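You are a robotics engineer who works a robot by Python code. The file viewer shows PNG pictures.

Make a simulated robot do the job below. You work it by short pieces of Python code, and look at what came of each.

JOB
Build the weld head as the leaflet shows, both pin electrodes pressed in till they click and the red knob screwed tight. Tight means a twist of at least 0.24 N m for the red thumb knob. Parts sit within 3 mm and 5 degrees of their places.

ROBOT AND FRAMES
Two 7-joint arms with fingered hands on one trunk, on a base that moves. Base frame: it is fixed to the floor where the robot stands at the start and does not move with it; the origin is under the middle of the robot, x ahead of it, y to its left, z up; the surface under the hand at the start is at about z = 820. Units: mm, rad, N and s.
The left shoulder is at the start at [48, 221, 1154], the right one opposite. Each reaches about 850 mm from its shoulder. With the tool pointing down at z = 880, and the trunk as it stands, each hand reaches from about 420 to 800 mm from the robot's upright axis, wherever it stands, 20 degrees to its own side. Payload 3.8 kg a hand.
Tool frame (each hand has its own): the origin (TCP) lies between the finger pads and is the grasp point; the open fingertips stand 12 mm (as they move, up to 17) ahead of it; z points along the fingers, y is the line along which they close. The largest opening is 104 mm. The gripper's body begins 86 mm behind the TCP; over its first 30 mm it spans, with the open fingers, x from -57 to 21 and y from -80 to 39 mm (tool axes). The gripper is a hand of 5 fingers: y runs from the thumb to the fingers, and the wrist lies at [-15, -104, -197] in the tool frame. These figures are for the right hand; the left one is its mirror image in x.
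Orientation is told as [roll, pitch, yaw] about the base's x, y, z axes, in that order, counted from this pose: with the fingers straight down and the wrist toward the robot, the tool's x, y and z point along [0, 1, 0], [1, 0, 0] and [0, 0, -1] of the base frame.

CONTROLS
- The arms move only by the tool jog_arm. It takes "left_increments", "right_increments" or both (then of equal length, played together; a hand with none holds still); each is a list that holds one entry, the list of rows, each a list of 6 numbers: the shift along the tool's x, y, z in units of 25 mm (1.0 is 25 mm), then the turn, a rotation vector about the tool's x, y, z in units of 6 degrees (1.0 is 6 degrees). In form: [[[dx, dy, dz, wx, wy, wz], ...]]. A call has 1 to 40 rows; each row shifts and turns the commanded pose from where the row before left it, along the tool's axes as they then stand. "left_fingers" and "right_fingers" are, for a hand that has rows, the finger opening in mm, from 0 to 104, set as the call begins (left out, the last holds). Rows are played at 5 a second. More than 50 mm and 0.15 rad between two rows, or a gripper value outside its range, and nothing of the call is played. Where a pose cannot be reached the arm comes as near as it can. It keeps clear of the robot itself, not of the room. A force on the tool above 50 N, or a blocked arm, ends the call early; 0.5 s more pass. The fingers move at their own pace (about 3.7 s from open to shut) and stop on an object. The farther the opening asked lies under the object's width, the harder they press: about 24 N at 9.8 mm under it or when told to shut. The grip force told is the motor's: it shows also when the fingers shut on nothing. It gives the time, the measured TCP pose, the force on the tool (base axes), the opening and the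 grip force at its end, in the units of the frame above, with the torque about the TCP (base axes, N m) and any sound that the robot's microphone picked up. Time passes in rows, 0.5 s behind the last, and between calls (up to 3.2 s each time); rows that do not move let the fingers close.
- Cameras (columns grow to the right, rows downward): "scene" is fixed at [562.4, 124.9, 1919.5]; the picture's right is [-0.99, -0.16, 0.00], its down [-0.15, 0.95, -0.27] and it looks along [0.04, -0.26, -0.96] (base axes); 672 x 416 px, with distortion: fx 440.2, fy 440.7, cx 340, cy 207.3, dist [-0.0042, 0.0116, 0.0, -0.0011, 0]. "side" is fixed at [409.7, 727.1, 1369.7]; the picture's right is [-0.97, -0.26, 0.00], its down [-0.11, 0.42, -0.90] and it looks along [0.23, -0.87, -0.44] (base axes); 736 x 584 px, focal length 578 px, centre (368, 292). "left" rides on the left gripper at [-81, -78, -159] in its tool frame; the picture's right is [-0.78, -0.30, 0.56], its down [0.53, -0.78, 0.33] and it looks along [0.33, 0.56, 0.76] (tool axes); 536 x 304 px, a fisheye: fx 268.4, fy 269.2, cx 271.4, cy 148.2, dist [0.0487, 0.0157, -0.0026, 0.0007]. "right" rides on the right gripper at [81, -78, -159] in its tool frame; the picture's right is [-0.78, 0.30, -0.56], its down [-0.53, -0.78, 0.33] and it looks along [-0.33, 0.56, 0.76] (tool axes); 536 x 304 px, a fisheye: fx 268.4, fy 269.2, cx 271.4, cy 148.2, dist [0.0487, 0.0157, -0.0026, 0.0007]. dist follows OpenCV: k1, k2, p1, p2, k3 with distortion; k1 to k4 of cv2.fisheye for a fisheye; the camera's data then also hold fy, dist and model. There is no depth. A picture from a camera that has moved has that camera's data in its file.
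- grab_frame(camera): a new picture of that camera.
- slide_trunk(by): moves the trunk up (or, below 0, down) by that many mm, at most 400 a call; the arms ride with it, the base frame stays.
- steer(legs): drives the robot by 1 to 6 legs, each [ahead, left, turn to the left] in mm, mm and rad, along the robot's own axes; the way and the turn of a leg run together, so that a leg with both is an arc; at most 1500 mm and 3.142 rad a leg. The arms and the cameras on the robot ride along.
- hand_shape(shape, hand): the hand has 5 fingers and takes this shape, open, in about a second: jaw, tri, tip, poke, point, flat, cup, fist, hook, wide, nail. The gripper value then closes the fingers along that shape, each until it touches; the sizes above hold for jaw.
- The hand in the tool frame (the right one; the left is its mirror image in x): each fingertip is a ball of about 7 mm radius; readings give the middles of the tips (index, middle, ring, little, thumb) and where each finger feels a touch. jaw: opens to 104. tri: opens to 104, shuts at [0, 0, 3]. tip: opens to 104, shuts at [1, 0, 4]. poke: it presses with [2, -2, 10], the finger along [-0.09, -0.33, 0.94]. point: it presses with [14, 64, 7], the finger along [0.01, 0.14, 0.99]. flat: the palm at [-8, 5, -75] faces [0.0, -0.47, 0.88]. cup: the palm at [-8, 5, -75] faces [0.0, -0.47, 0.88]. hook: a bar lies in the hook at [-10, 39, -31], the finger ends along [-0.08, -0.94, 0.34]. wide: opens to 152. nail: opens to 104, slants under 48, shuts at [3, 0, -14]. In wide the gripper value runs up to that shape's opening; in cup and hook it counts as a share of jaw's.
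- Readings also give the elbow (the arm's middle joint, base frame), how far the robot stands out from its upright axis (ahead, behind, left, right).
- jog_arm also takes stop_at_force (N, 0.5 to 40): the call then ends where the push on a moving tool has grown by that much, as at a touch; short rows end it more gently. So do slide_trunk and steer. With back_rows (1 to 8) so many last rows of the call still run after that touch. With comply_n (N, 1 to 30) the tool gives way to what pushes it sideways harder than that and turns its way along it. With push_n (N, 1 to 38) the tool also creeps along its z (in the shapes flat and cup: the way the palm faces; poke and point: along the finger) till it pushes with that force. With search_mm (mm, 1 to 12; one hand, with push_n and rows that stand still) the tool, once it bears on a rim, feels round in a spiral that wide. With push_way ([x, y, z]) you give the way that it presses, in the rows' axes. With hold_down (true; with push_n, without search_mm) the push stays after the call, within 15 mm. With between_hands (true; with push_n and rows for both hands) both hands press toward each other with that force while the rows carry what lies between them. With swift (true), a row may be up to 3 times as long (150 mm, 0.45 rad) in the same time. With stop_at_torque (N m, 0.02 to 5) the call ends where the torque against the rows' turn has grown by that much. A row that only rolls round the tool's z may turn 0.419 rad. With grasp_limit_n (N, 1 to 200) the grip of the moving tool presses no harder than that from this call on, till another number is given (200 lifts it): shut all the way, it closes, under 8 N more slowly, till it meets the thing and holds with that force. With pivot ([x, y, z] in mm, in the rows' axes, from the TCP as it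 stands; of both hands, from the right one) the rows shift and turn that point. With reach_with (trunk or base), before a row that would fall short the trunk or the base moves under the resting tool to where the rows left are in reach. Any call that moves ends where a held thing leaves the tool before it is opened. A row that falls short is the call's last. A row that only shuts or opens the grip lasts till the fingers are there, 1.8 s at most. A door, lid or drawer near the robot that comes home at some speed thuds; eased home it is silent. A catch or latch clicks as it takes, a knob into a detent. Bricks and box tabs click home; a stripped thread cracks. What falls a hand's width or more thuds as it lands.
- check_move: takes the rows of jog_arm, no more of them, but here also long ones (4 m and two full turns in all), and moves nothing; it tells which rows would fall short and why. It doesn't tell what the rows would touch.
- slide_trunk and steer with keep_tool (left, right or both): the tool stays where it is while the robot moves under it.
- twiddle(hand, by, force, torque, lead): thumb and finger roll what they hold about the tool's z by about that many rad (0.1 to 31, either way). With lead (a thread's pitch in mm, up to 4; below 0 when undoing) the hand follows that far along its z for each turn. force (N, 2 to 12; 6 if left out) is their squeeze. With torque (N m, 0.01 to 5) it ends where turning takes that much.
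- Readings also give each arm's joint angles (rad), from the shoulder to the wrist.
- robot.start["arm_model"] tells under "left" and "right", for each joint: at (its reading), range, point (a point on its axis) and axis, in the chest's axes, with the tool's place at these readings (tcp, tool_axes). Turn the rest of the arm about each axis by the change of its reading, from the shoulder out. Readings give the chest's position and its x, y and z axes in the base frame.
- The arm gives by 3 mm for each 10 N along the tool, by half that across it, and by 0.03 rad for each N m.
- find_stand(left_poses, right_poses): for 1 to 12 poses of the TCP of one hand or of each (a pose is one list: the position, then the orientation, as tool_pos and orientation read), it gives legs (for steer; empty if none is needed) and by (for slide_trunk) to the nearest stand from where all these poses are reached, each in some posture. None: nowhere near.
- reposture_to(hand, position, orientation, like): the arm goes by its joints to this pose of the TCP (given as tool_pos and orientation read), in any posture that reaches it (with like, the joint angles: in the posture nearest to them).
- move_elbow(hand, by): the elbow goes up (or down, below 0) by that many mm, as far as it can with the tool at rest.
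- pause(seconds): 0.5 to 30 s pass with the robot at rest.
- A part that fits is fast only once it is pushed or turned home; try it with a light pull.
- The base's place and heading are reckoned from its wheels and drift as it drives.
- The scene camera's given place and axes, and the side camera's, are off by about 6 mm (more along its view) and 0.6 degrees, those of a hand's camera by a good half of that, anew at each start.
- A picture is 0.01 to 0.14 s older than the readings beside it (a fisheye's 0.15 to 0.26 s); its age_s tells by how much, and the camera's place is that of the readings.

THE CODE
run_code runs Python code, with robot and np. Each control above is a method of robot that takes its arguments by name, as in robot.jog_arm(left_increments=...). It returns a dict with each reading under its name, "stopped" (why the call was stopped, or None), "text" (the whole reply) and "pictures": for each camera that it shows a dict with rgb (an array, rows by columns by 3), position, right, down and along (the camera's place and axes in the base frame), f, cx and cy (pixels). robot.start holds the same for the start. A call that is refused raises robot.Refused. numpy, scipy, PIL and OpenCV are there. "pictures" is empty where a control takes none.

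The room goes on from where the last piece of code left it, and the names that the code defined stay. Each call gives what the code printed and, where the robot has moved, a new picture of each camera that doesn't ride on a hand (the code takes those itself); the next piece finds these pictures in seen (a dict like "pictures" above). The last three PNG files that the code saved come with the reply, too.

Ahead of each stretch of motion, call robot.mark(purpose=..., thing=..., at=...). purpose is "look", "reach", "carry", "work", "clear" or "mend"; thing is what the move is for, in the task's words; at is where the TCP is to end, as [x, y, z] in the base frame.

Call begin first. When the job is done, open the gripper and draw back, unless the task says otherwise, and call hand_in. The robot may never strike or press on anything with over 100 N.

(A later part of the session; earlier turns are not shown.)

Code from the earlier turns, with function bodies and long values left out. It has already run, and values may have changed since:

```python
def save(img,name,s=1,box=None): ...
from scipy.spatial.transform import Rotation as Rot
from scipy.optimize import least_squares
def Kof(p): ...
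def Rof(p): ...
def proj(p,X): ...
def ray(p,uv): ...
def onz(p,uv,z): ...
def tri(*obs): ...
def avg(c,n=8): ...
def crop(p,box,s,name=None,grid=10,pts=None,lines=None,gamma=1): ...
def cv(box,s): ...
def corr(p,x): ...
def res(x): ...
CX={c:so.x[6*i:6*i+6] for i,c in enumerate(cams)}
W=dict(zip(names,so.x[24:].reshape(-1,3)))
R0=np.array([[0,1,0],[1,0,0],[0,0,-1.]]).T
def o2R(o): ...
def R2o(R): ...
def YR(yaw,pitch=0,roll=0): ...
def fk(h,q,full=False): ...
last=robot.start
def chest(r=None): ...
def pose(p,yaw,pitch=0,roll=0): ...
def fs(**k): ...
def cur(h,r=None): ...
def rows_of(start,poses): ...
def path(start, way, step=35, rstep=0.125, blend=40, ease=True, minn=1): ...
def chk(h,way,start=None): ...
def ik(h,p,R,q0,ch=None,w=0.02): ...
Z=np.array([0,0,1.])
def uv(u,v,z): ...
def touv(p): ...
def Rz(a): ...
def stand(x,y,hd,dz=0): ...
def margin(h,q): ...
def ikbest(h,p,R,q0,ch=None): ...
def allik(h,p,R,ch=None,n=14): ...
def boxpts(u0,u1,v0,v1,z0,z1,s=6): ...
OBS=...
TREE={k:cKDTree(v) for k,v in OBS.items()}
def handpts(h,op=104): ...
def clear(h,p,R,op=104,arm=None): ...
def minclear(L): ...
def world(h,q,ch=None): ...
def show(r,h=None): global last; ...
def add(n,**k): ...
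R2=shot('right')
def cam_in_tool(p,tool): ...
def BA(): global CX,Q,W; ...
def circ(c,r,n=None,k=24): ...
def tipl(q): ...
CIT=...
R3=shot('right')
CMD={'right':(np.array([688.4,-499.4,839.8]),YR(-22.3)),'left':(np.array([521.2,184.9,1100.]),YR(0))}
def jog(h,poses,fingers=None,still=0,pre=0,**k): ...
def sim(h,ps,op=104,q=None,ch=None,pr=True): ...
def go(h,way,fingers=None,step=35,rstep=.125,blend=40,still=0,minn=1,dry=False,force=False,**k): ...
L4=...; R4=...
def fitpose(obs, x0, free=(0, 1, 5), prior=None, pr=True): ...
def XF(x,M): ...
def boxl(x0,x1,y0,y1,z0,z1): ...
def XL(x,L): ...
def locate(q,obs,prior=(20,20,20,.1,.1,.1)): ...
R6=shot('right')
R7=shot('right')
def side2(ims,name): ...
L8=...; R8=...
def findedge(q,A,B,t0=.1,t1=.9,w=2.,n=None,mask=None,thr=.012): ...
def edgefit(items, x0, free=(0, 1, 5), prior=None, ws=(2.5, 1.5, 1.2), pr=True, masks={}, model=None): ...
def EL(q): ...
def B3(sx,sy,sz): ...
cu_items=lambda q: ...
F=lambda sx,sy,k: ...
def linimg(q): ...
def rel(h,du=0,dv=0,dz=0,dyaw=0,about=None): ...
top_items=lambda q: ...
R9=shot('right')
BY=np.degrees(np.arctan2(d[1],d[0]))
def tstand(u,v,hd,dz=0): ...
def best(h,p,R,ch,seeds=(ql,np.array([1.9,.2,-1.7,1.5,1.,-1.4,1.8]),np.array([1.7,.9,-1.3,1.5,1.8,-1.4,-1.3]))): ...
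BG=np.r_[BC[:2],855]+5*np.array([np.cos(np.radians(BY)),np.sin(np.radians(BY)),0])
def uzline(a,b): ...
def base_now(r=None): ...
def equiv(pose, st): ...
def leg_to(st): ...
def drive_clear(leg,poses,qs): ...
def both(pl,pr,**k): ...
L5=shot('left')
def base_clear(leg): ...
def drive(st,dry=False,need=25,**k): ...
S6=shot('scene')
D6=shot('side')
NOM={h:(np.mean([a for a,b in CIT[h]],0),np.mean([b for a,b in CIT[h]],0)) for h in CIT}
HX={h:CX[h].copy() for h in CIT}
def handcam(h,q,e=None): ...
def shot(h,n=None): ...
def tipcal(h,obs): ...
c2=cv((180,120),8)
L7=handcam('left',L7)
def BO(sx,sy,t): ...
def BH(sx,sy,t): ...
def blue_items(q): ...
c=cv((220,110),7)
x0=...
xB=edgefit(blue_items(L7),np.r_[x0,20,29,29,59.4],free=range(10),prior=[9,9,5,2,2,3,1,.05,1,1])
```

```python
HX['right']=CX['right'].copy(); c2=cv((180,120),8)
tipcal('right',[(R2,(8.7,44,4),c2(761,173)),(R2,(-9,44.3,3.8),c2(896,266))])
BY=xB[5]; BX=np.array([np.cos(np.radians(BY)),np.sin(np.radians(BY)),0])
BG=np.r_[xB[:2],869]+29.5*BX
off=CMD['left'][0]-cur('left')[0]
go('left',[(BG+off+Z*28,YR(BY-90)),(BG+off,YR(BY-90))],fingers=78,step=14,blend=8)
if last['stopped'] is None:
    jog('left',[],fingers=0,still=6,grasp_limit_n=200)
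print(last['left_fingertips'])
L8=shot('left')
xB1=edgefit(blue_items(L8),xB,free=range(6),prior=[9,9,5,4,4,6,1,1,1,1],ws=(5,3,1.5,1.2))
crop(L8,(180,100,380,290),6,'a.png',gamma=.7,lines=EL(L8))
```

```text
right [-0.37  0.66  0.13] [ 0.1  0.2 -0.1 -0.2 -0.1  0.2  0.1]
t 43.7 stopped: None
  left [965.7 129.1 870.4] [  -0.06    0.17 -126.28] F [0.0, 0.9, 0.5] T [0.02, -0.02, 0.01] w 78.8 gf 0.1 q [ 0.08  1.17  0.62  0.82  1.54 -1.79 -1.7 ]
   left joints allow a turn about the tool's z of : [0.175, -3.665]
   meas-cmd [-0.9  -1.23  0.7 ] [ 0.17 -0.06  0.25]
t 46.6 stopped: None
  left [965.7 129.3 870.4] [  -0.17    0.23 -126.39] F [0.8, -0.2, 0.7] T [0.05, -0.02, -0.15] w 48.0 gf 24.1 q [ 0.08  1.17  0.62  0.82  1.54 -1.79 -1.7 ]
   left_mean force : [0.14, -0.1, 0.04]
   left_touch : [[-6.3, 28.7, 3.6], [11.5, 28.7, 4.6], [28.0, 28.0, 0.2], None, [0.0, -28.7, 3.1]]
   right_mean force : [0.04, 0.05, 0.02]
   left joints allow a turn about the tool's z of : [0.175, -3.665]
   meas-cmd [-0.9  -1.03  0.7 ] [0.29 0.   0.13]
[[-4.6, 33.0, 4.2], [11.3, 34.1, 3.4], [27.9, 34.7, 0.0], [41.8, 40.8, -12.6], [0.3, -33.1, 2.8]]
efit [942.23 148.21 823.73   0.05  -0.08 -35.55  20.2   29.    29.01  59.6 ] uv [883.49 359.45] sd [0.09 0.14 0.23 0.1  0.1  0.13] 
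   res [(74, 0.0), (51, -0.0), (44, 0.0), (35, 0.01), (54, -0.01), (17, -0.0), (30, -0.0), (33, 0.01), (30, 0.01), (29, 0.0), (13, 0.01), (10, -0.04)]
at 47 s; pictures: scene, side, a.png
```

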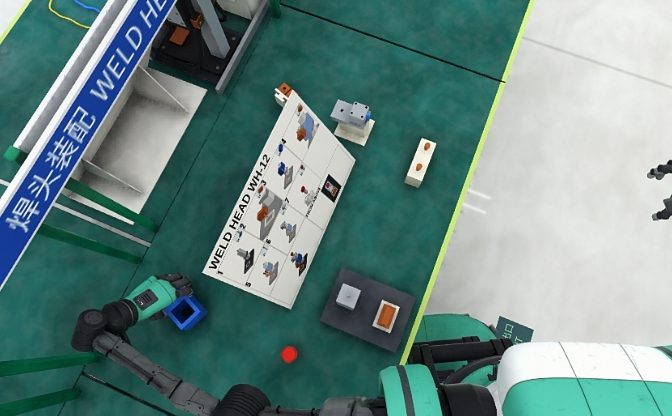

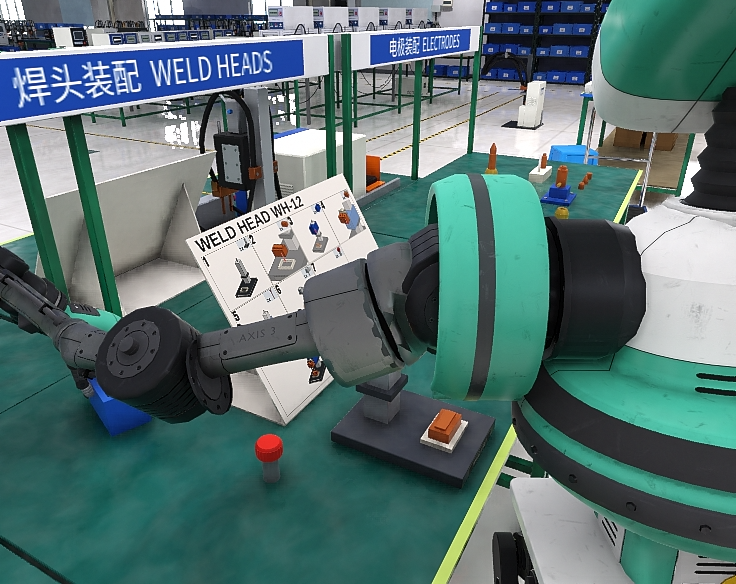

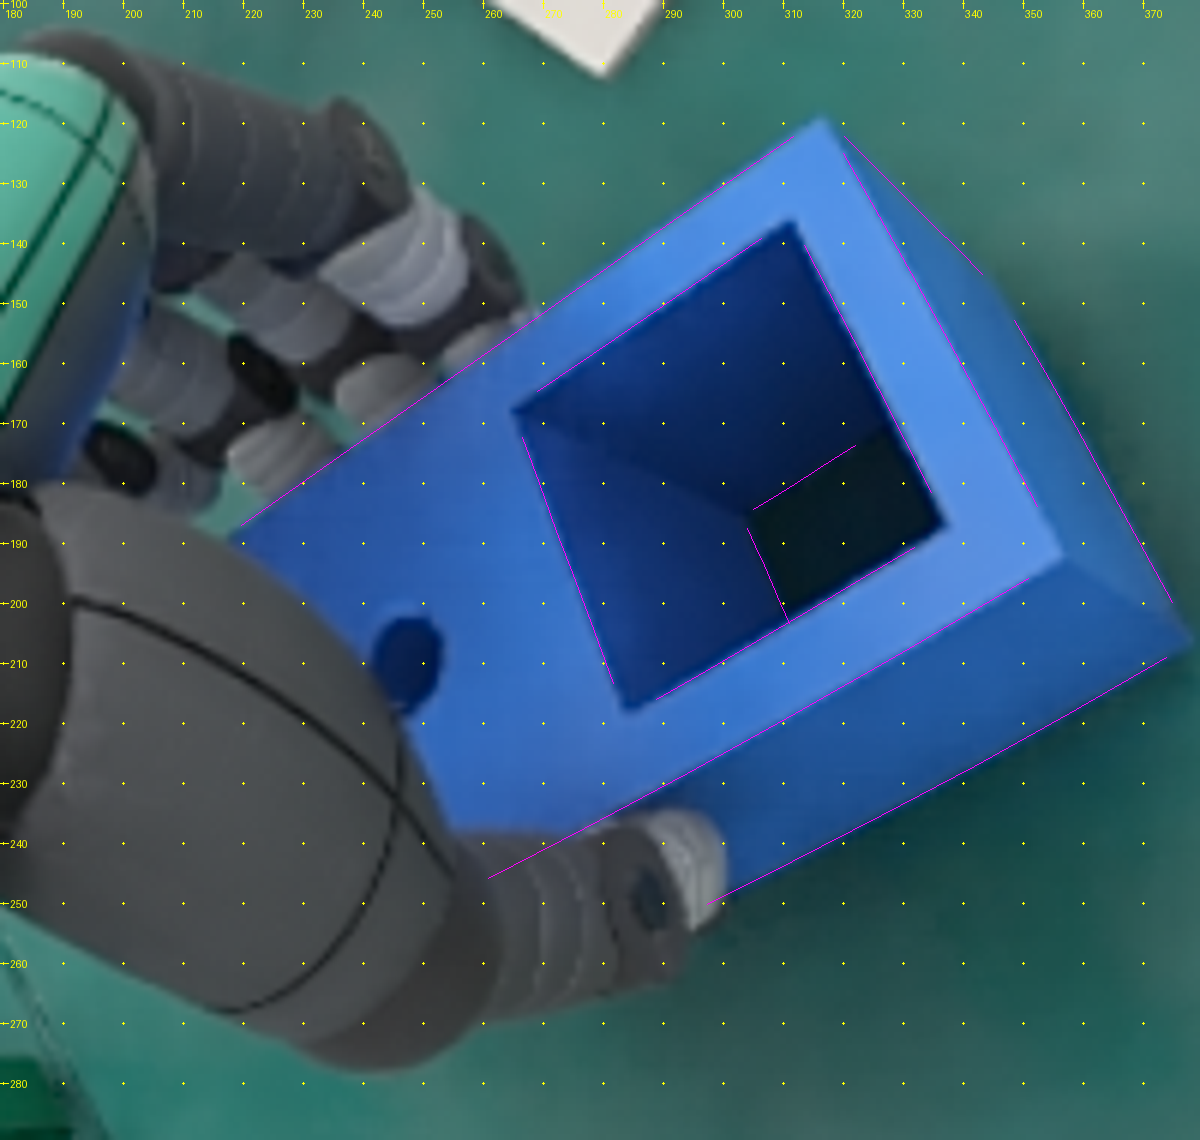

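```python
def Rx6(x): return Rot.from_euler('xyz',x[3:6],degrees=True).as_matrix()
def in_tool(x,tool): return tool[1].T@(x[:3]-tool[0]), tool[1].T@Rx6(x)
def from_tool(g,tool,ext=()): return np.r_[tool[0]+tool[1]@g[0],Rot.from_matrix(tool[1]@g[1]).as_euler('xyz',degrees=True),ext]
def gprint(g): print('in tool',g[0],Rot.from_matrix(R0@g[1]).as_euler('xyz',degrees=True))
gB=in_tool(xB1,L8['tool']); gprint(gB)
robot.mark(purpose='carry',thing='blue slide',at=[float(x) for x in uv(506,192,950)])
go('left',[rel('left',0,0,15)],step=6,still=3)
L9=shot('left')
xB2=edgefit(blue_items(L9),from_tool(gB,L9['tool'],xB[6:]),free=range(6),prior=[9,9,5,4,4,6,1,1,1,1],ws=(6,3,1.5,1.2))
gB=in_tool(xB2,L9['tool']); gprint(gB)
crop(L9,(180,100,380,290),6,'a.png',gamma=.7,lines=EL(L9))
```

```text
in tool [-29.97  -1.11  46.76] [-0.18 -0.24 90.85]
t 48.5 stopped: None
  left [966.3 129.7 884.1] [  -0.17    0.17 -126.28] F [-0.3, 0.0, -6.6] T [0.01, -0.04, 0.02] w 47.6 gf 24.1 q [ 0.07  1.19  0.65  0.84  1.54 -1.81 -1.67]
   left_mean force : [-0.33, 0.27, -5.65]
   left_touch : [[-4.9, 29.0, 4.8], [11.1, 29.2, 3.4], [27.5, 29.4, 0.0], None, [-1.2, -29.1, 2.4]]
   right_mean force : [-0.31, -0.53, -0.01]
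   left joints allow a turn about the tool's z of : [0.175, -2.967]
   meas-cmd [-0.3  -0.63 -0.6 ] [0.24 0.04 0.25]
efit [942.59 148.1  836.75   0.01  -0.57 -34.65  20.2   29.    29.01  59.6 ] uv [883.87 359.43] sd [0.09 0.14 0.23 0.1  0.1  0.13] 
   res [(74, 0.01), (52, -0.09), (44, -0.01), (35, -0.0), (55, 0.01), (16, 0.01), (30, 0.0), (33, 0.01), (30, -0.01), (28, -0.01), (13, 0.1), (11, -0.0)]
in tool [-29.86  -0.66  47.44] [-0.17 -0.74 91.63]
at 48 s; pictures: scene, side, a.png
```

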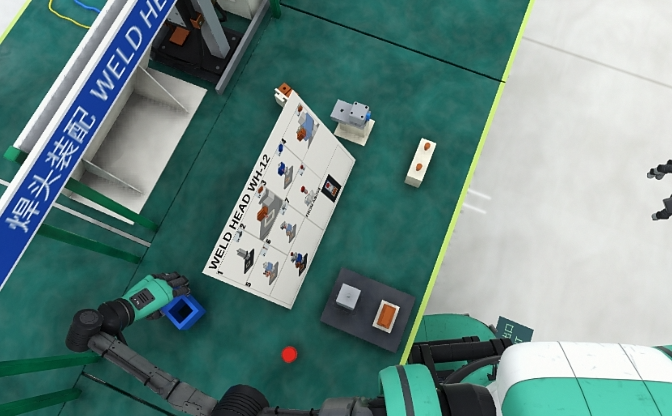

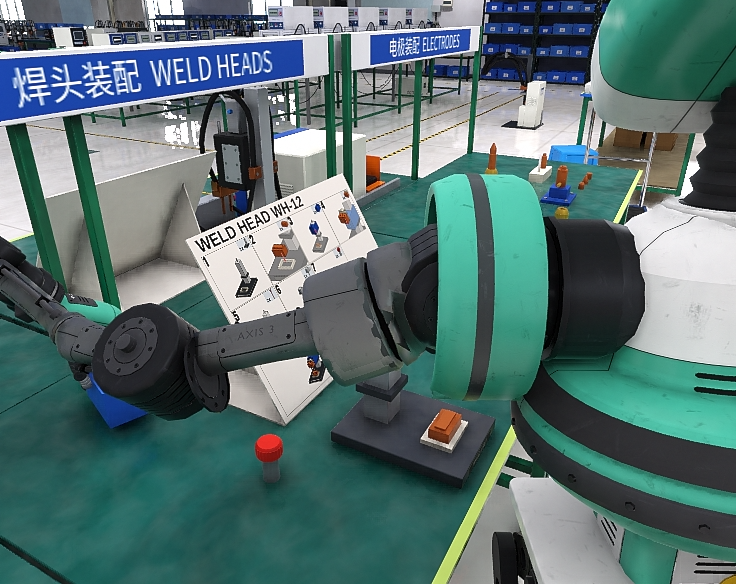

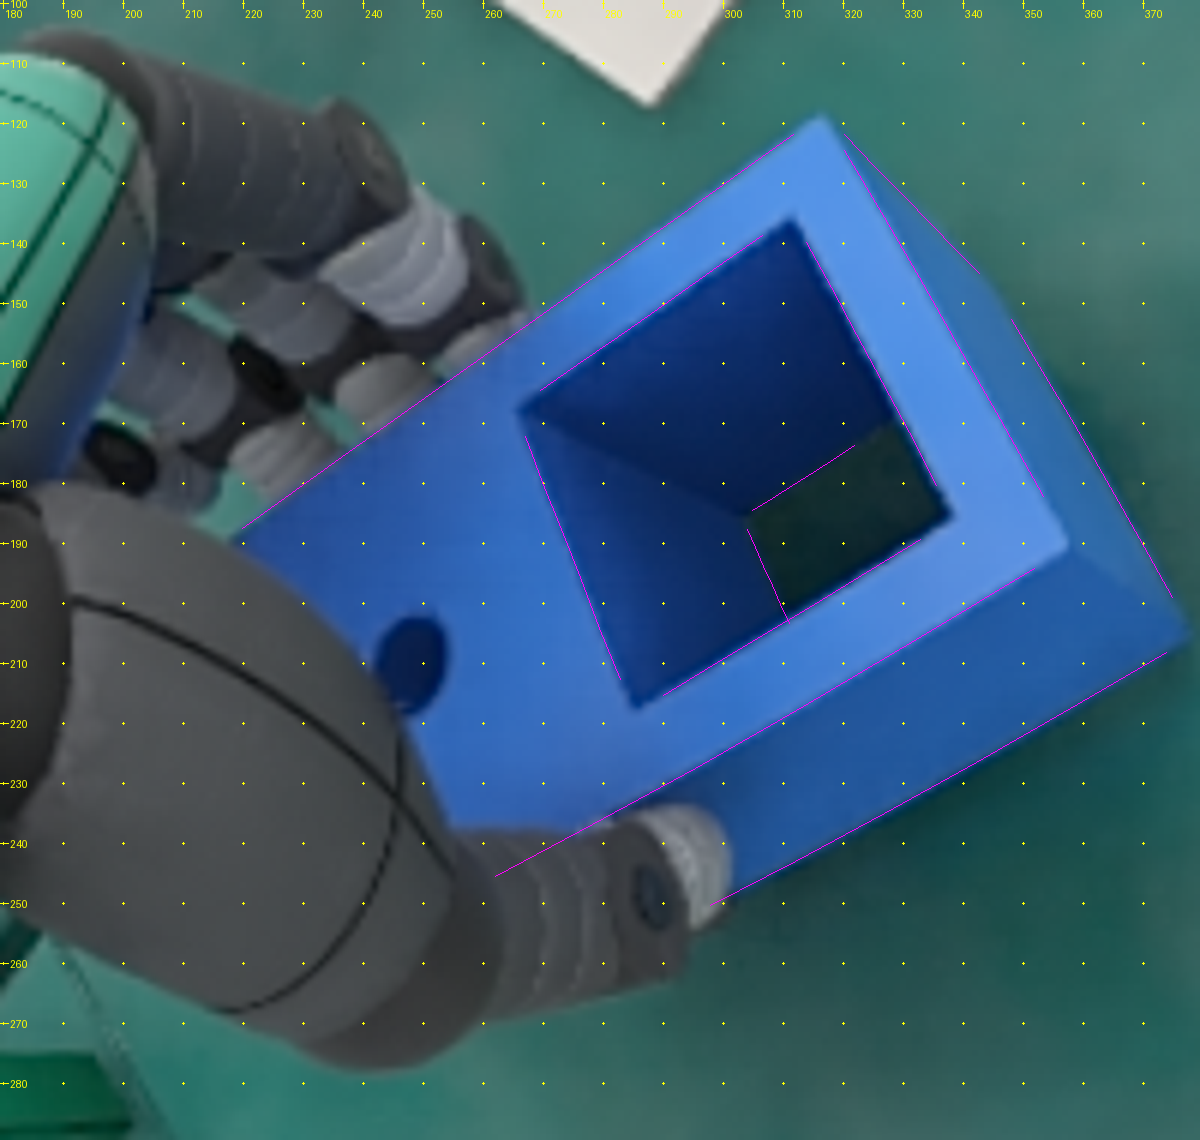

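```python
seedP=(np.array([2.3,.4,-2.1,1.8,1.8,-1.75,2.6]),)
for st in [(150,0,8),(150,-40,12),(140,-30,18),(120,-60,18),(150,-100,15)]:
  for dz in (0,120):
    ch=tstand(*st,dz); o=[]
    for z in (1090,950):
        f,m,q=best('left',uv(506,192,z),YR(75.2),ch,seedP); o.append('NO' if f else (round(-m,2),int(margin('left',q).argmin()+1)))
    for p,y in (((700,410,950),-45),((670,400,950),-50)):
        f,m,q=best('left',uv(*p),YR(y-13.2),ch); o.append('NO%.0f'%m if f else round(-m,2))
    f,m,q=best('right',(808,-455,840),YR(-33),ch); o.append('NO' if f else round(-m,2))
    print(st,dz,[tuple(map(float,k)) if isinstance(k,tuple) else (k if isinstance(k,str) else float(k)) for k in o])
for p,y in (((700,410,950),-45),((670,400,950),-50),((730,400,950),-45),((700,410,950),-60)):
    f,m,q=best('left',uv(*p),YR(y-13.2),chest()); print(p,y,f,m,q)
```

```text
(150, 0, 8) 0 [(0.14, 6.0), (0.12, 7.0), 0.73, 0.72, 0.72]
(150, 0, 8) 120 [(0.16, 7.0), (0.01, 7.0), 0.83, 0.85, 0.35]
(150, -40, 12) 0 [(0.14, 6.0), (0.23, 7.0), 0.66, 0.65, 0.83]
(150, -40, 12) 120 [(0.26, 7.0), (0.13, 7.0), 0.56, 0.74, 0.52]
(140, -30, 18) 0 [(0.19, 6.0), (0.29, 7.0), 0.44, 0.63, 0.89]
(140, -30, 18) 120 [(0.32, 6.0), (0.19, 7.0), 0.26, 0.53, 0.62]
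(120, -60, 18) 0 [(0.18, 6.0), (0.3, 6.0), 'NO6', 0.29, 0.76]
(120, -60, 18) 120 [(0.29, 6.0), (0.28, 6.0), 'NO15', 0.01, 0.42]
(150, -100, 15) 0 [(0.11, 6.0), (0.24, 6.0), 0.12, 0.45, 0.81]
(150, -100, 15) 120 [(0.23, 6.0), (0.22, 6.0), 'NO6', 0.27, 0.58]
(700, 410, 950) -45 True 55.19225020144931 [ 2.    2.57 -1.57  2.24  1.51 -1.41 -0.04]
(670, 400, 950) -50 True 64.10224856419127 [ 2.04  2.57 -1.57  2.31  1.53 -1.48 -0.05]
(730, 400, 950) -45 True 35.590517585047735 [ 1.84  2.57 -1.57  2.2   1.58 -1.18 -0.08]
(700, 410, 950) -60 True 47.39563662167215 [ 1.94  2.57 -1.57  2.14  1.73 -1.36 -0.41]
at 48 s; pictures: none, as the robot has not moved
```

```python
OBS['table']=None; OBS.pop('table')
def held_clear(ps,g,L):
    M=np.concatenate([np.linspace(a,b,8) for a,b in L]); out=[]
    for p,R in ps:
        X=p+(g[0]+M@g[1].T)@R.T; o={k:float(t.query(X)[0].min()) for k,t in TREE.items()}; o['table']=X[:,2].min()-822; out.append(o)
    return minclear(out)
BLL=boxl(-29,74,-29,29,0,59.6)
S2=(130,-45,19)
TYR=lambda y:YR(y-13.2)
hold=equiv((uv(500,192,1105),TYR(88.4)),S2); print(touv(hold[0]),np.degrees(R2o(hold[1]))+13.2)
way=[(uv(880,365,960),TYR(-108)),(uv(720,370,1060),TYR(-85)),(uv(640,220,1105),TYR(-50)),(uv(560,60,1105),TYR(-15)),hold]
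ps=path(CMD['left'],way,step=30,blend=70)
more=[equiv((uv(506,192,z),TYR(88.4)),S2) for z in (1080,1040,1000,970,945)]
print(len(ps),robot.check_move(left_increments=[rows_of(CMD['left'],ps+more)])['text'])
q=np.array(last['left_joint angles'])
for i,(p,R) in enumerate(ps):
    q,e=ik('left',p,R,q); arm=world('left',q)[2]
    if i%2==0: print(i,touv(p).round(),q,round(e,1),touv(arm[3]).round(),minclear([clear('left',p,R,58,arm)]))
print(held_clear(ps,gB,BLL))
```

```text
[ 456.65  -26.48 1105.  ] [13.2  13.2   6.57]
27 left hand would fall short: row 26, 27 (row 26: joint 2, 6 at its end (1 is at the shoulder); short by 14.0 mm and 0.035 rad; another posture of the arm reaches the last pose; with reach_with the robot looks for a place from which the rows are in reach)
left fingertips at the last pose, as now bent (base frame): [[471.0, -145.0, 942.0], [473.0, -129.0, 942.0], [473.0, -113.0, 946.0], [482.0, -99.0, 958.0], [405.0, -133.0, 943.0]]
0 [907. 350. 896.] [ 0.02  1.17  0.74  0.9   1.53 -1.83 -1.63] 0.0 [ 636.  480. 1054.] {'leaflet': 124, 'column': 168, 'cyl': 518, 'pins': 525, 'knob': 142, 'sign': 56, 'table': 59}
2 [882. 360. 941.] [-0.1   1.08  1.02  1.15  1.47 -1.95 -1.44] 0.0 [ 620.  496. 1037.] {'leaflet': 94, 'column': 170, 'cyl': 527, 'pins': 525, 'knob': 137, 'sign': 61, 'table': 104}
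4 [842. 366. 981.] [-0.21  0.98  1.23  1.44  1.49 -2.01 -1.18] 0.0 [ 597.  515. 1018.] {'leaflet': 57, 'column': 173, 'cyl': 536, 'pins': 525, 'knob': 136, 'sign': 85, 'table': 133}
6 [ 793.  368. 1014.] [-0.34  0.88  1.39  1.72  1.58 -2.01 -0.91] 0.0 [ 570.  537. 1005.] {'leaflet': 41, 'column': 179, 'cyl': 541, 'pins': 525, 'knob': 147, 'sign': 142, 'table': 120}
8 [ 745.  363. 1044.] [-0.4   0.81  1.51  1.96  1.65 -2.01 -0.65] 0.0 [551. 550. 998.] {'leaflet': 38, 'column': 182, 'cyl': 541, 'pins': 525, 'knob': 156, 'sign': 203, 'table': 113}
10 [ 707.  337. 1067.] [-0.39  0.8   1.55  2.17  1.65 -1.98 -0.34] 0.0 [547. 550. 994.] {'leaflet': 49, 'column': 177, 'cyl': 521, 'pins': 512, 'knob': 154, 'sign': 245, 'table': 109}
12 [ 677.  290. 1084.] [-0.4   0.85  1.51  2.35  1.59 -1.92  0.03] 0.0 [ 560.  548. 1006.] {'leaflet': 66, 'column': 147, 'cyl': 486, 'pins': 472, 'knob': 157, 'sign': 269, 'table': 121}
14 [ 650.  239. 1097.] [-0.43  1.01  1.45  2.47  1.51 -1.87  0.46] 0.0 [ 589.  542. 1041.] {'leaflet': 93, 'column': 119, 'cyl': 448, 'pins': 431, 'knob': 170, 'sign': 287, 'table': 156}
16 [ 623.  186. 1104.] [-0.48  1.28  1.37  2.51  1.45 -1.85  0.92] 2.4 [ 629.  519. 1104.] {'leaflet': 118, 'column': 82, 'cyl': 406, 'pins': 389, 'knob': 197, 'sign': 310, 'table': 219}
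18 [ 596.  133. 1105.] [-0.55  1.61  1.31  2.49  1.43 -1.86  1.39] 0.0 [ 658.  468. 1178.] {'leaflet': 142, 'column': 75, 'cyl': 364, 'pins': 347, 'knob': 234, 'sign': 294, 'table': 268}
20 [ 566.   81. 1105.] [-0.62  1.96  1.28  2.36  1.49 -1.89  1.79] 0.0 [ 661.  394. 1246.] {'leaflet': 170, 'column': 110, 'cyl': 327, 'pins': 305, 'knob': 263, 'sign': 289, 'table': 268}
22 [ 529.   36. 1105.] [-0.68  2.26  1.29  2.2   1.59 -1.92  2.1 ] 0.0 [ 640.  318. 1289.] {'leaflet': 205, 'column': 142, 'cyl': 303, 'pins': 268, 'knob': 276, 'sign': 310, 'table': 268}
24 [ 484.   -3. 1105.] [-0.73  2.53  1.31  2.01  1.7  -1.96  2.34] 0.0 [ 604.  251. 1312.] {'leaflet': 242, 'column': 166, 'cyl': 293, 'pins': 240, 'knob': 281, 'sign': 346, 'table': 268}
26 [ 457.  -26. 1105.] [-0.85  2.57  1.42  1.95  1.69 -2.01  2.45] 19.8 [ 604.  230. 1294.] {'leaflet': 228, 'column': 159, 'cyl': 293, 'pins': 227, 'knob': 281, 'sign': 346, 'table': 268}
{'leaflet': 47, 'column': 39, 'cyl': 245, 'pins': 169, 'knob': 125, 'sign': 173, 'table': 26}
at 48 s; pictures: scene, side
```

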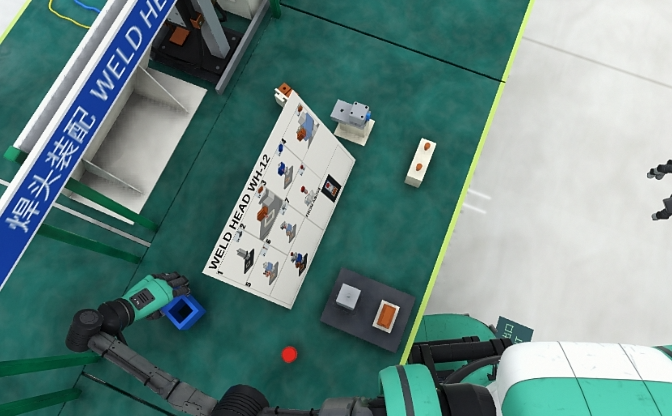

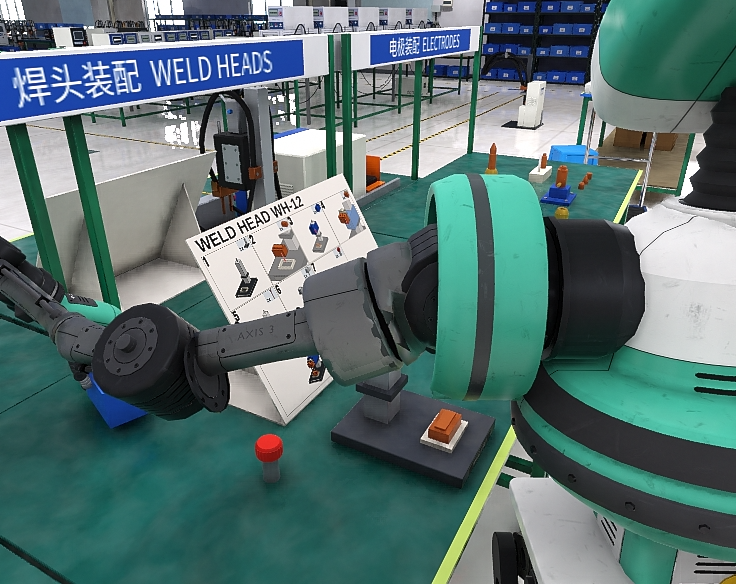

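```python
def arc_stands(st,n):
    leg=leg_to(st); b,h=base_now(); out=[]
    for t in np.linspace(0,1,n+1)[1:]:
        th=leg[2]*t; d=np.array([leg[0],leg[1],0])*t
        if abs(th)>1e-6: d=Rz(th/2)@d*np.sin(th/2)/(th/2)
        b2=touv(b+Rz(h)@d); out.append((b2[0],b2[1],np.degrees(h+th)+13.2))
    return out
S2=(135,-30,18)
spot=(uv(690,395,950),TYR(-45))
ps=path(CMD['left'],[(uv(840,385,925),TYR(-98)),spot],step=28,blend=60)
sts=arc_stands(S2,10)
way2=[(uv(590,350,1050),TYR(15)),(uv(520,270,1100),TYR(62)),(uv(506,192,1100),TYR(88.4))]
ps2=path(spot,way2,step=60,rstep=.25,blend=60)+[(uv(506,192,z),TYR(88.4)) for z in (1050,1000,945)]
allp=ps+[equiv(spot,s) for s in sts]+[equiv(p,S2) for p in ps2]
print(len(ps),len(allp),robot.check_move(left_increments=[rows_of(CMD['left'],allp)])['text'])
q=np.array(last['left_joint angles'])
for i,((p,R),ch) in enumerate([(p,chest()) for p in ps]+[(spot,tstand(*s)) for s in sts]+[(p,tstand(*S2)) for p in ps2]):
    q,e=ik('left',p,R,q,ch); arm=world('left',q,ch)[2]
    if i%2==0: m=minclear([clear('left',p,R,58,arm)]); print(i,touv(p).round(),q,round(e,1),touv(arm[3]).round(),min(m,key=m.get),min(m.values()))
print(held_clear(ps+ps2,gB,BLL)); print(np.array(sts).round())
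```

```text
13 37 every row is in reach
left fingertips at the last pose, as now bent (base frame): [[463.0, -135.0, 942.0], [465.0, -119.0, 942.0], [465.0, -103.0, 946.0], [474.0, -89.0, 958.0], [397.0, -124.0, 943.0]]
0 [903. 352. 889.] [-0.01  1.14  0.79  0.94  1.51 -1.83 -1.61] 0.0 [ 631.  483. 1047.] table 52
2 [866. 370. 909.] [-0.18  0.95  1.11  1.28  1.42 -1.9  -1.37] 0.0 [ 594.  509. 1006.] table 72
4 [826. 383. 925.] [-0.25  0.77  1.27  1.58  1.38 -1.92 -1.13] 0.0 [555. 521. 973.] leaflet 83
6 [788. 388. 934.] [-0.27  0.6   1.38  1.85  1.31 -1.92 -0.89] 0.0 [515. 523. 943.] table 58
8 [750. 391. 940.] [-0.27  0.44  1.44  2.1   1.24 -1.91 -0.67] 0.0 [476. 518. 920.] table 35
10 [713. 393. 946.] [-0.27  0.3   1.5   2.32  1.16 -1.92 -0.47] 0.0 [438. 509. 903.] table 18
12 [690. 395. 950.] [-0.27  0.21  1.54  2.45  1.11 -1.93 -0.35] 0.0 [416. 502. 895.] table 10
14 [690. 395. 950.] [-0.16  0.5   1.16  2.22  1.07 -1.82 -0.35] 0.0 [395. 520. 917.] table 32
16 [690. 395. 950.] [ 0.08  0.74  0.74  1.94  1.1  -1.7  -0.41] 0.0 [367. 522. 950.] table 65
18 [690. 395. 950.] [ 0.53  0.78  0.24  1.63  1.11 -1.65 -0.55] 0.0 [344. 487. 978.] knob 79
20 [690. 395. 950.] [ 0.94  0.59 -0.09  1.29  1.04 -1.65 -0.76] 0.0 [ 334.  424. 1006.] knob 79
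22 [690. 395. 950.] [ 1.24  0.35 -0.27  0.87  1.   -1.62 -1.01] 0.0 [ 333.  362. 1055.] knob 79
24 [662. 382. 978.] [ 1.05  0.4  -0.21  1.32  0.9  -1.64 -0.56] 0.0 [ 301.  370. 1012.] knob 88
26 [ 614.  361. 1026.] [ 0.93  0.41 -0.17  1.76  0.63 -1.8   0.04] 0.0 [281. 367. 986.] leaflet 130
28 [ 569.  326. 1065.] [ 1.07  0.59 -0.45  2.    0.61 -2.01  0.76] 0.3 [ 272.  406. 1027.] column 103
30 [ 529.  276. 1093.] [ 1.91  0.81 -1.36  2.05  1.21 -2.01  1.75] 0.1 [ 260.  443. 1203.] column 72
32 [ 509.  209. 1100.] [ 2.31  0.51 -1.76  1.92  1.68 -2.01  2.39] 0.0 [ 289.  375. 1302.] column 64
34 [ 506.  192. 1050.] [ 2.28  0.43 -1.86  1.94  1.72 -1.93  2.58] 0.0 [ 308.  359. 1297.] column 32
36 [506. 192. 945.] [ 2.12  0.39 -1.99  1.98  1.56 -1.79  2.71] 0.0 [ 335.  357. 1254.] column 7
{'leaflet': 72, 'column': 1, 'cyl': 388, 'pins': 308, 'knob': 17, 'sign': 172, 'table': 19}
[[145. 279. -55.]
 [124. 248. -47.]
 [108. 216. -39.]
 [ 97. 181. -30.]
 [ 90. 144. -22.]
 [ 89. 108. -14.]
 [ 93.  71.  -6.]
 [102.  36.   2.]
 [116.   2.  10.]
 [135. -30.  18.]]
at 48 s; pictures: scene, side
```

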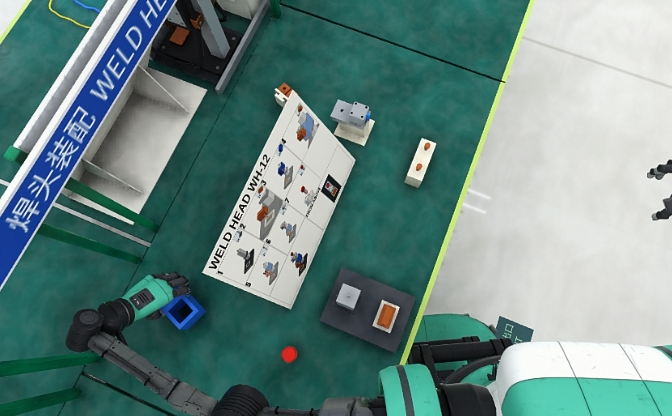

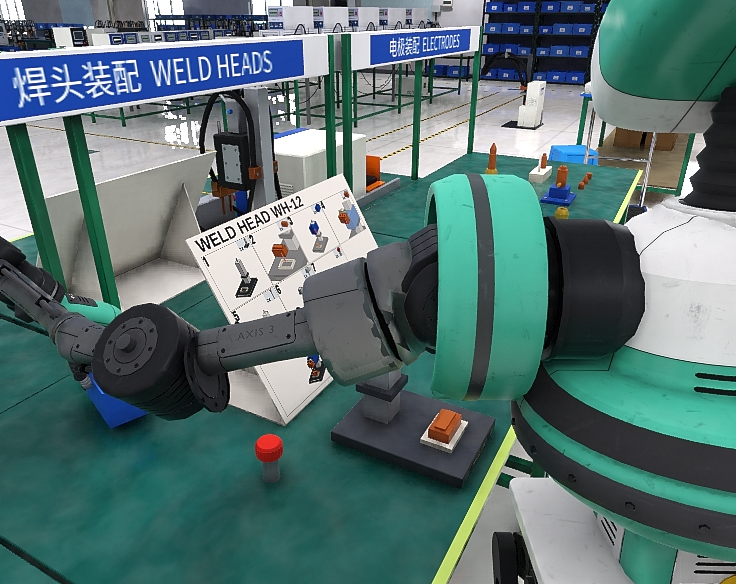

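```python
for S2 in [(130,-110,8),(130,-130,14),(110,-120,12),(120,-160,18),(100,-170,15)]:
    hold=equiv((uv(503,192,1100),TYR(88.4)),S2)
    way=[(uv(880,370,960),TYR(-108)),(uv(735,360,1065),TYR(-90)),(uv(665,215,1105),TYR(-60)),(uv(570,60,1105),TYR(-20)),hold]
    ps=path(CMD['left'],way,step=32,blend=70)
    more=[equiv((uv(506,192,z),TYR(88.4)),S2) for z in (1080,1040,1000,970,945)]
    print(S2,touv(hold[0]).round(),len(ps),robot.check_move(left_increments=[rows_of(CMD['left'],ps+more)])['text'].split('\n')[0][:150])
    q=sim('left',ps,58); q=sim('left',more,58,q=q,pr=False); print('   end',q, 'R',best('right',(808,-455,840),YR(-33),tstand(*S2))[:2],base_clear(leg_to(S2)))
```

```text
(130, -110, 8) [ 577.   53. 1100.] 26 every row is in reach
sim 26 rows {'leaflet': 26, 'column': 82, 'cyl': 312, 'pins': 274, 'knob': 134, 'sign': 56, 'table': 59} err 0.0 q [-0.59  2.28  1.09  2.07  1.69 -2.01  2.38]
   end [-0.83  2.32  0.89  2.17  1.46 -1.74  2.61] R (np.False_, np.float64(-0.48120801399210195)) (61, -1)
(130, -130, 14) [ 568.   16. 1100.] 26 every row is in reach
sim 26 rows {'leaflet': 26, 'column': 82, 'cyl': 285, 'pins': 249, 'knob': 133, 'sign': 56, 'table': 59} err 0.0 q [-0.69  2.36  1.18  1.98  1.63 -1.98  2.29]
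   end [-0.93  2.38  0.99  2.08  1.41 -1.74  2.51] R (np.False_, np.float64(-0.6686219040609924)) (61, -1)
(110, -120, 12) [ 573.    8. 1100.] 26 every row is in reach
sim 26 rows {'leaflet': 27, 'column': 83, 'cyl': 279, 'pins': 244, 'knob': 133, 'sign': 56, 'table': 59} err 0.0 q [-0.72  2.38  1.19  1.93  1.62 -2.    2.3 ]
   end [-0.96  2.39  1.01  2.03  1.41 -1.76  2.51] R (np.False_, np.float64(-0.4143348055700508)) (61, -1)
(120, -160, 18) [ 578.  -16. 1100.] 25 every row is in reach
sim 25 rows {'leaflet': 27, 'column': 84, 'cyl': 256, 'pins': 232, 'knob': 134, 'sign': 56, 'table': 59} err 0.0 q [-0.73  2.41  1.18  1.88  1.57 -1.93  2.18]
   end [-0.94  2.44  0.98  1.98  1.38 -1.68  2.4 ] R (np.False_, np.float64(-0.6654392659096298)) (61, -1)
(100, -170, 15) [ 608.  -12. 1100.] 25 every row is in reach
sim 25 rows {'leaflet': 26, 'column': 82, 'cyl': 258, 'pins': 240, 'knob': 134, 'sign': 56, 'table': 59} err 0.0 q [-0.74  2.36  1.16  1.84  1.53 -1.94  2.14]
   end [-0.94  2.38  0.96  1.94  1.36 -1.68  2.37] R (np.False_, np.float64(-0.3095477099302348)) (61, -1)
at 48 s; pictures: scene, side
```

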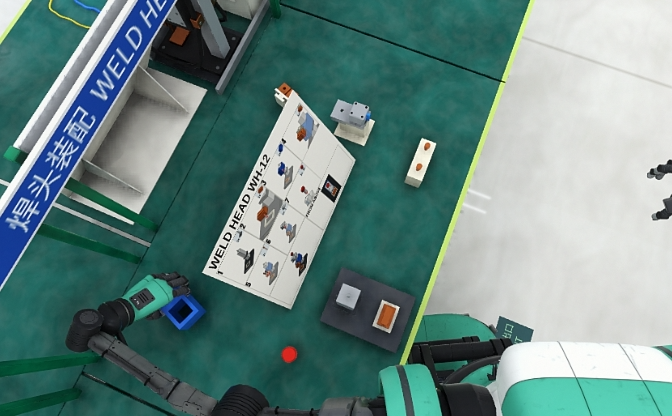

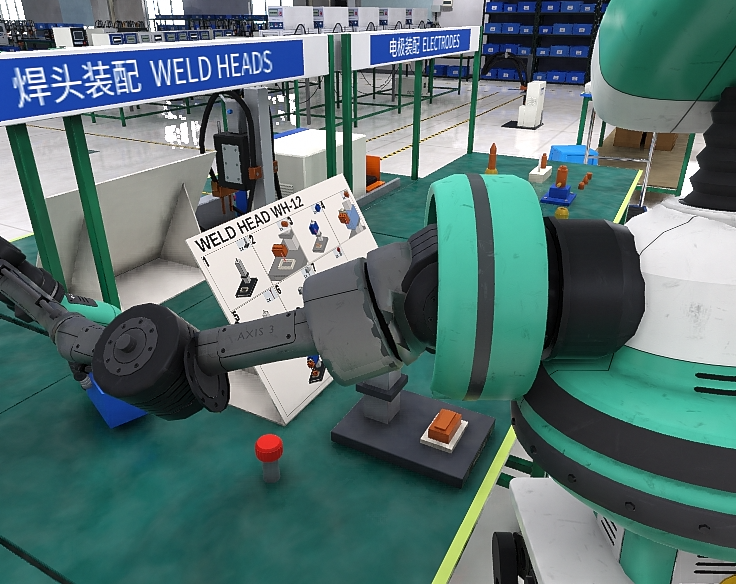

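```python
S2=(130,-130,14)
hold=equiv((uv(503,192,1105),TYR(88.4)),S2)
way=[(uv(880,385,955),TYR(-108)),(uv(735,385,1060),TYR(-90)),(uv(660,215,1108),TYR(-60)),(uv(585,70,1108),TYR(-20)),hold]
ps=path(CMD['left'],way,step=24,rstep=.1,blend=60)
sim('left',ps,58); hc=held_clear(ps,gB,BLL); print(hc)
r=go('left',way,step=24,rstep=.1,blend=60)
L10=shot('left')
x=edgefit(blue_items(L10),from_tool(gB,L10['tool'],xB[6:]),free=range(6),prior=[9,9,5,4,4,6,1,1,1,1],ws=(6,3,1.5,1.2))
gB=in_tool(x,L10['tool']); gprint(gB)
drive(S2,dry=True)
```

```text
sim 34 rows {'leaflet': 47, 'column': 86, 'cyl': 288, 'pins': 253, 'knob': 139, 'sign': 53, 'table': 55} err 0.0 q [-0.7   2.36  1.2   1.97  1.63 -2.    2.29]
{'leaflet': 35, 'column': 51, 'cyl': 228, 'pins': 194, 'knob': 130, 'sign': 163, 'table': 22}
t 56.5 stopped: None
  left [ 556.8 -115.5 1105.6] [ 0.11  0.17 -1.72] F [1.5, 0.6, -5.8] T [0.02, -0.02, -0.01] w 47.3 gf 24.0 q [-0.52  2.42  1.    1.98  1.72 -1.87  2.27]
   left_touch : [[-5.2, 28.9, 4.2], [10.6, 29.0, 4.5], [27.9, 28.5, -0.4], None, [0.0, -29.7, 2.7]]
   left joints allow a turn about the tool's z of : [4.363, -0.524]
   meas-cmd [ 0.11 -1.62  0.6 ] [ 0.12  0.17 -0.09]
efit [ 554.56 -144.39 1057.67   -0.02   -1.58   89.29   20.2    29.     29.01   59.6 ] uv [572.88 -13.94] sd [0.14 0.1  0.23 0.1  0.1  0.14] 
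   res [(72, 0.1), (54, -0.04), (44, -0.1), (35, 0.1), (54, 0.1), (17, 0.1), (30, -0.01), (33, 0.01), (30, 0.19), (29, -0.01), (13, 0.1), (11, -0.1)]
in tool [-29.04  -1.22  47.87] [-0.19 -1.47 91.01]
[155.71529531557286, -446.089052953651, 1.3409626340159546] {'right': {'leaflet': 258, 'column': 485, 'cyl': 165, 'pins': 211, 'knob': 624, 'sign': 317, 'table': 172}, 'left': {'leaflet': 149, 'column': 64, 'cyl': 289, 'pins': 248, 'knob': 239, 'sign': 338, 'table': 268}} (61, -1)
not driven
at 57 s; pictures: scene, side
```

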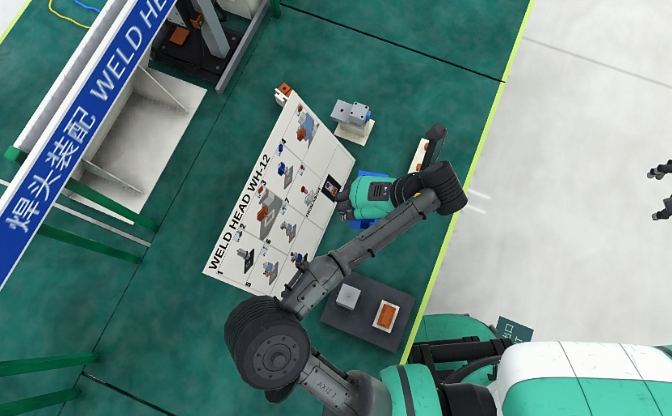

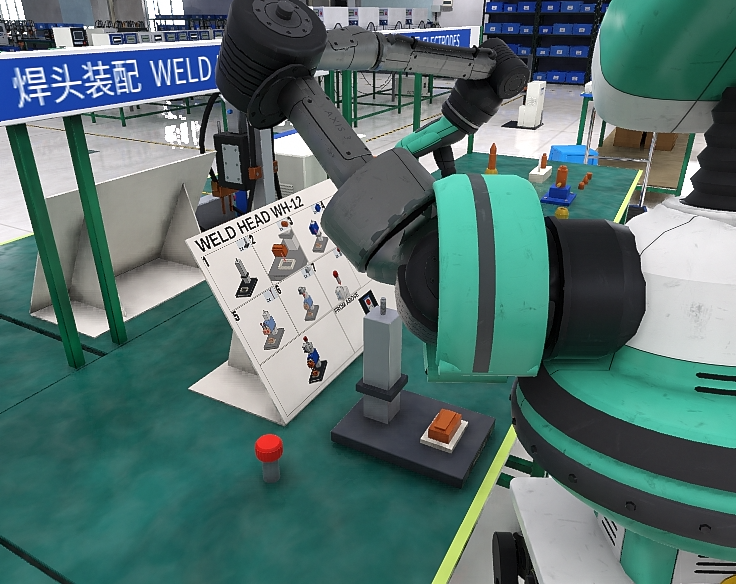

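```python
def drive(st,dry=False,need=25,**k):
    leg=leg_to(st); dc=drive_clear(leg,CMD,{h:np.array(last[h+'_joint angles']) for h in CMD}); bc=base_clear(leg); print(leg,dc,bc)
    if dry or bc[0]<30 or bc[1]<-2 or min(min(v.values()) for v in dc.values())<need: print('not driven'); return None
    r=show(robot.steer(legs=[leg],**k)); b2,h2=base_now()
    for hh in CMD: CMD[hh]=cur(hh)
    print('stand',touv(b2),np.degrees(h2)+13.2); return r
r=drive(S2)
L11=shot('left'); D11=shot('side'); S11=shot('scene')
x=edgefit(blue_items(L11),from_tool(gB,L11['tool'],xB[6:]),free=range(6),prior=[9,9,5,4,4,6,1,1,1,1],ws=(6,3,1.5,1.2))
gB=in_tool(x,L11['tool']); gprint(gB)
cop=[W[n] for n in W if n[:2] in('fr','pl','co','st','kn')]
crop(L11,(180,80,440,304),5,'a.png',gamma=.7,pts=cop)
crop(D11,(330,190,470,350),6,'b.png',lines=XL(x[:6],BLL))
```

```text
[155.71529531557286, -446.089052953651, 1.3409626340159546] {'right': {'leaflet': 258, 'column': 485, 'cyl': 165, 'pins': 211, 'knob': 624, 'sign': 317, 'table': 172}, 'left': {'leaflet': 149, 'column': 64, 'cyl': 289, 'pins': 248, 'knob': 239, 'sign': 338, 'table': 268}} (61, -1)
t 60.6 stopped: None
  left [ 537.7   70.6 1105.7] [ 0.17  0.11 73.22] F [0.2, -0.6, -5.9] T [0.02, 0.04, -0.03] w 46.9 gf 23.9 q [-0.52  2.42  1.    1.98  1.72 -1.87  2.27]
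  right [ 514.8 -556.4 1008.8] [ -0.06   0.52 -16.1 ] F [-0.5, -0.2, -0.6] T [0.03, -0.02, 0.02] w 76.6 gf 0.0 q [ 1.31  1.77 -1.04  2.22  1.27 -1.18  0.81]
   left_touch : [[-6.6, 28.7, 4.9], [10.9, 29.3, 3.8], [27.2, 29.3, -0.8], None, [0.0, -29.0, 3.0]]
   cut short : leg 1
stand [ 118.75 -120.47    0.  ] 12.054084409738353
efit [ 564.71   60.88 1057.71   -0.11   -1.66  163.69   20.2    29.     29.01   59.6 ] uv [535.88 188.23] sd [0.09 0.14 0.23 0.1  0.1  0.13] 
   res [(74, 0.06), (53, -0.09), (41, -0.09), (35, 0.01), (53, 0.02), (21, -0.11), (30, 0.01), (33, 0.01), (30, 0.1), (29, 0.0), (13, -0.02), (11, -0.09)]
in tool [-28.81  -1.41  47.91] [-0.23 -1.49 90.47]
at 61 s; pictures: scene, side, a.png, b.png
```

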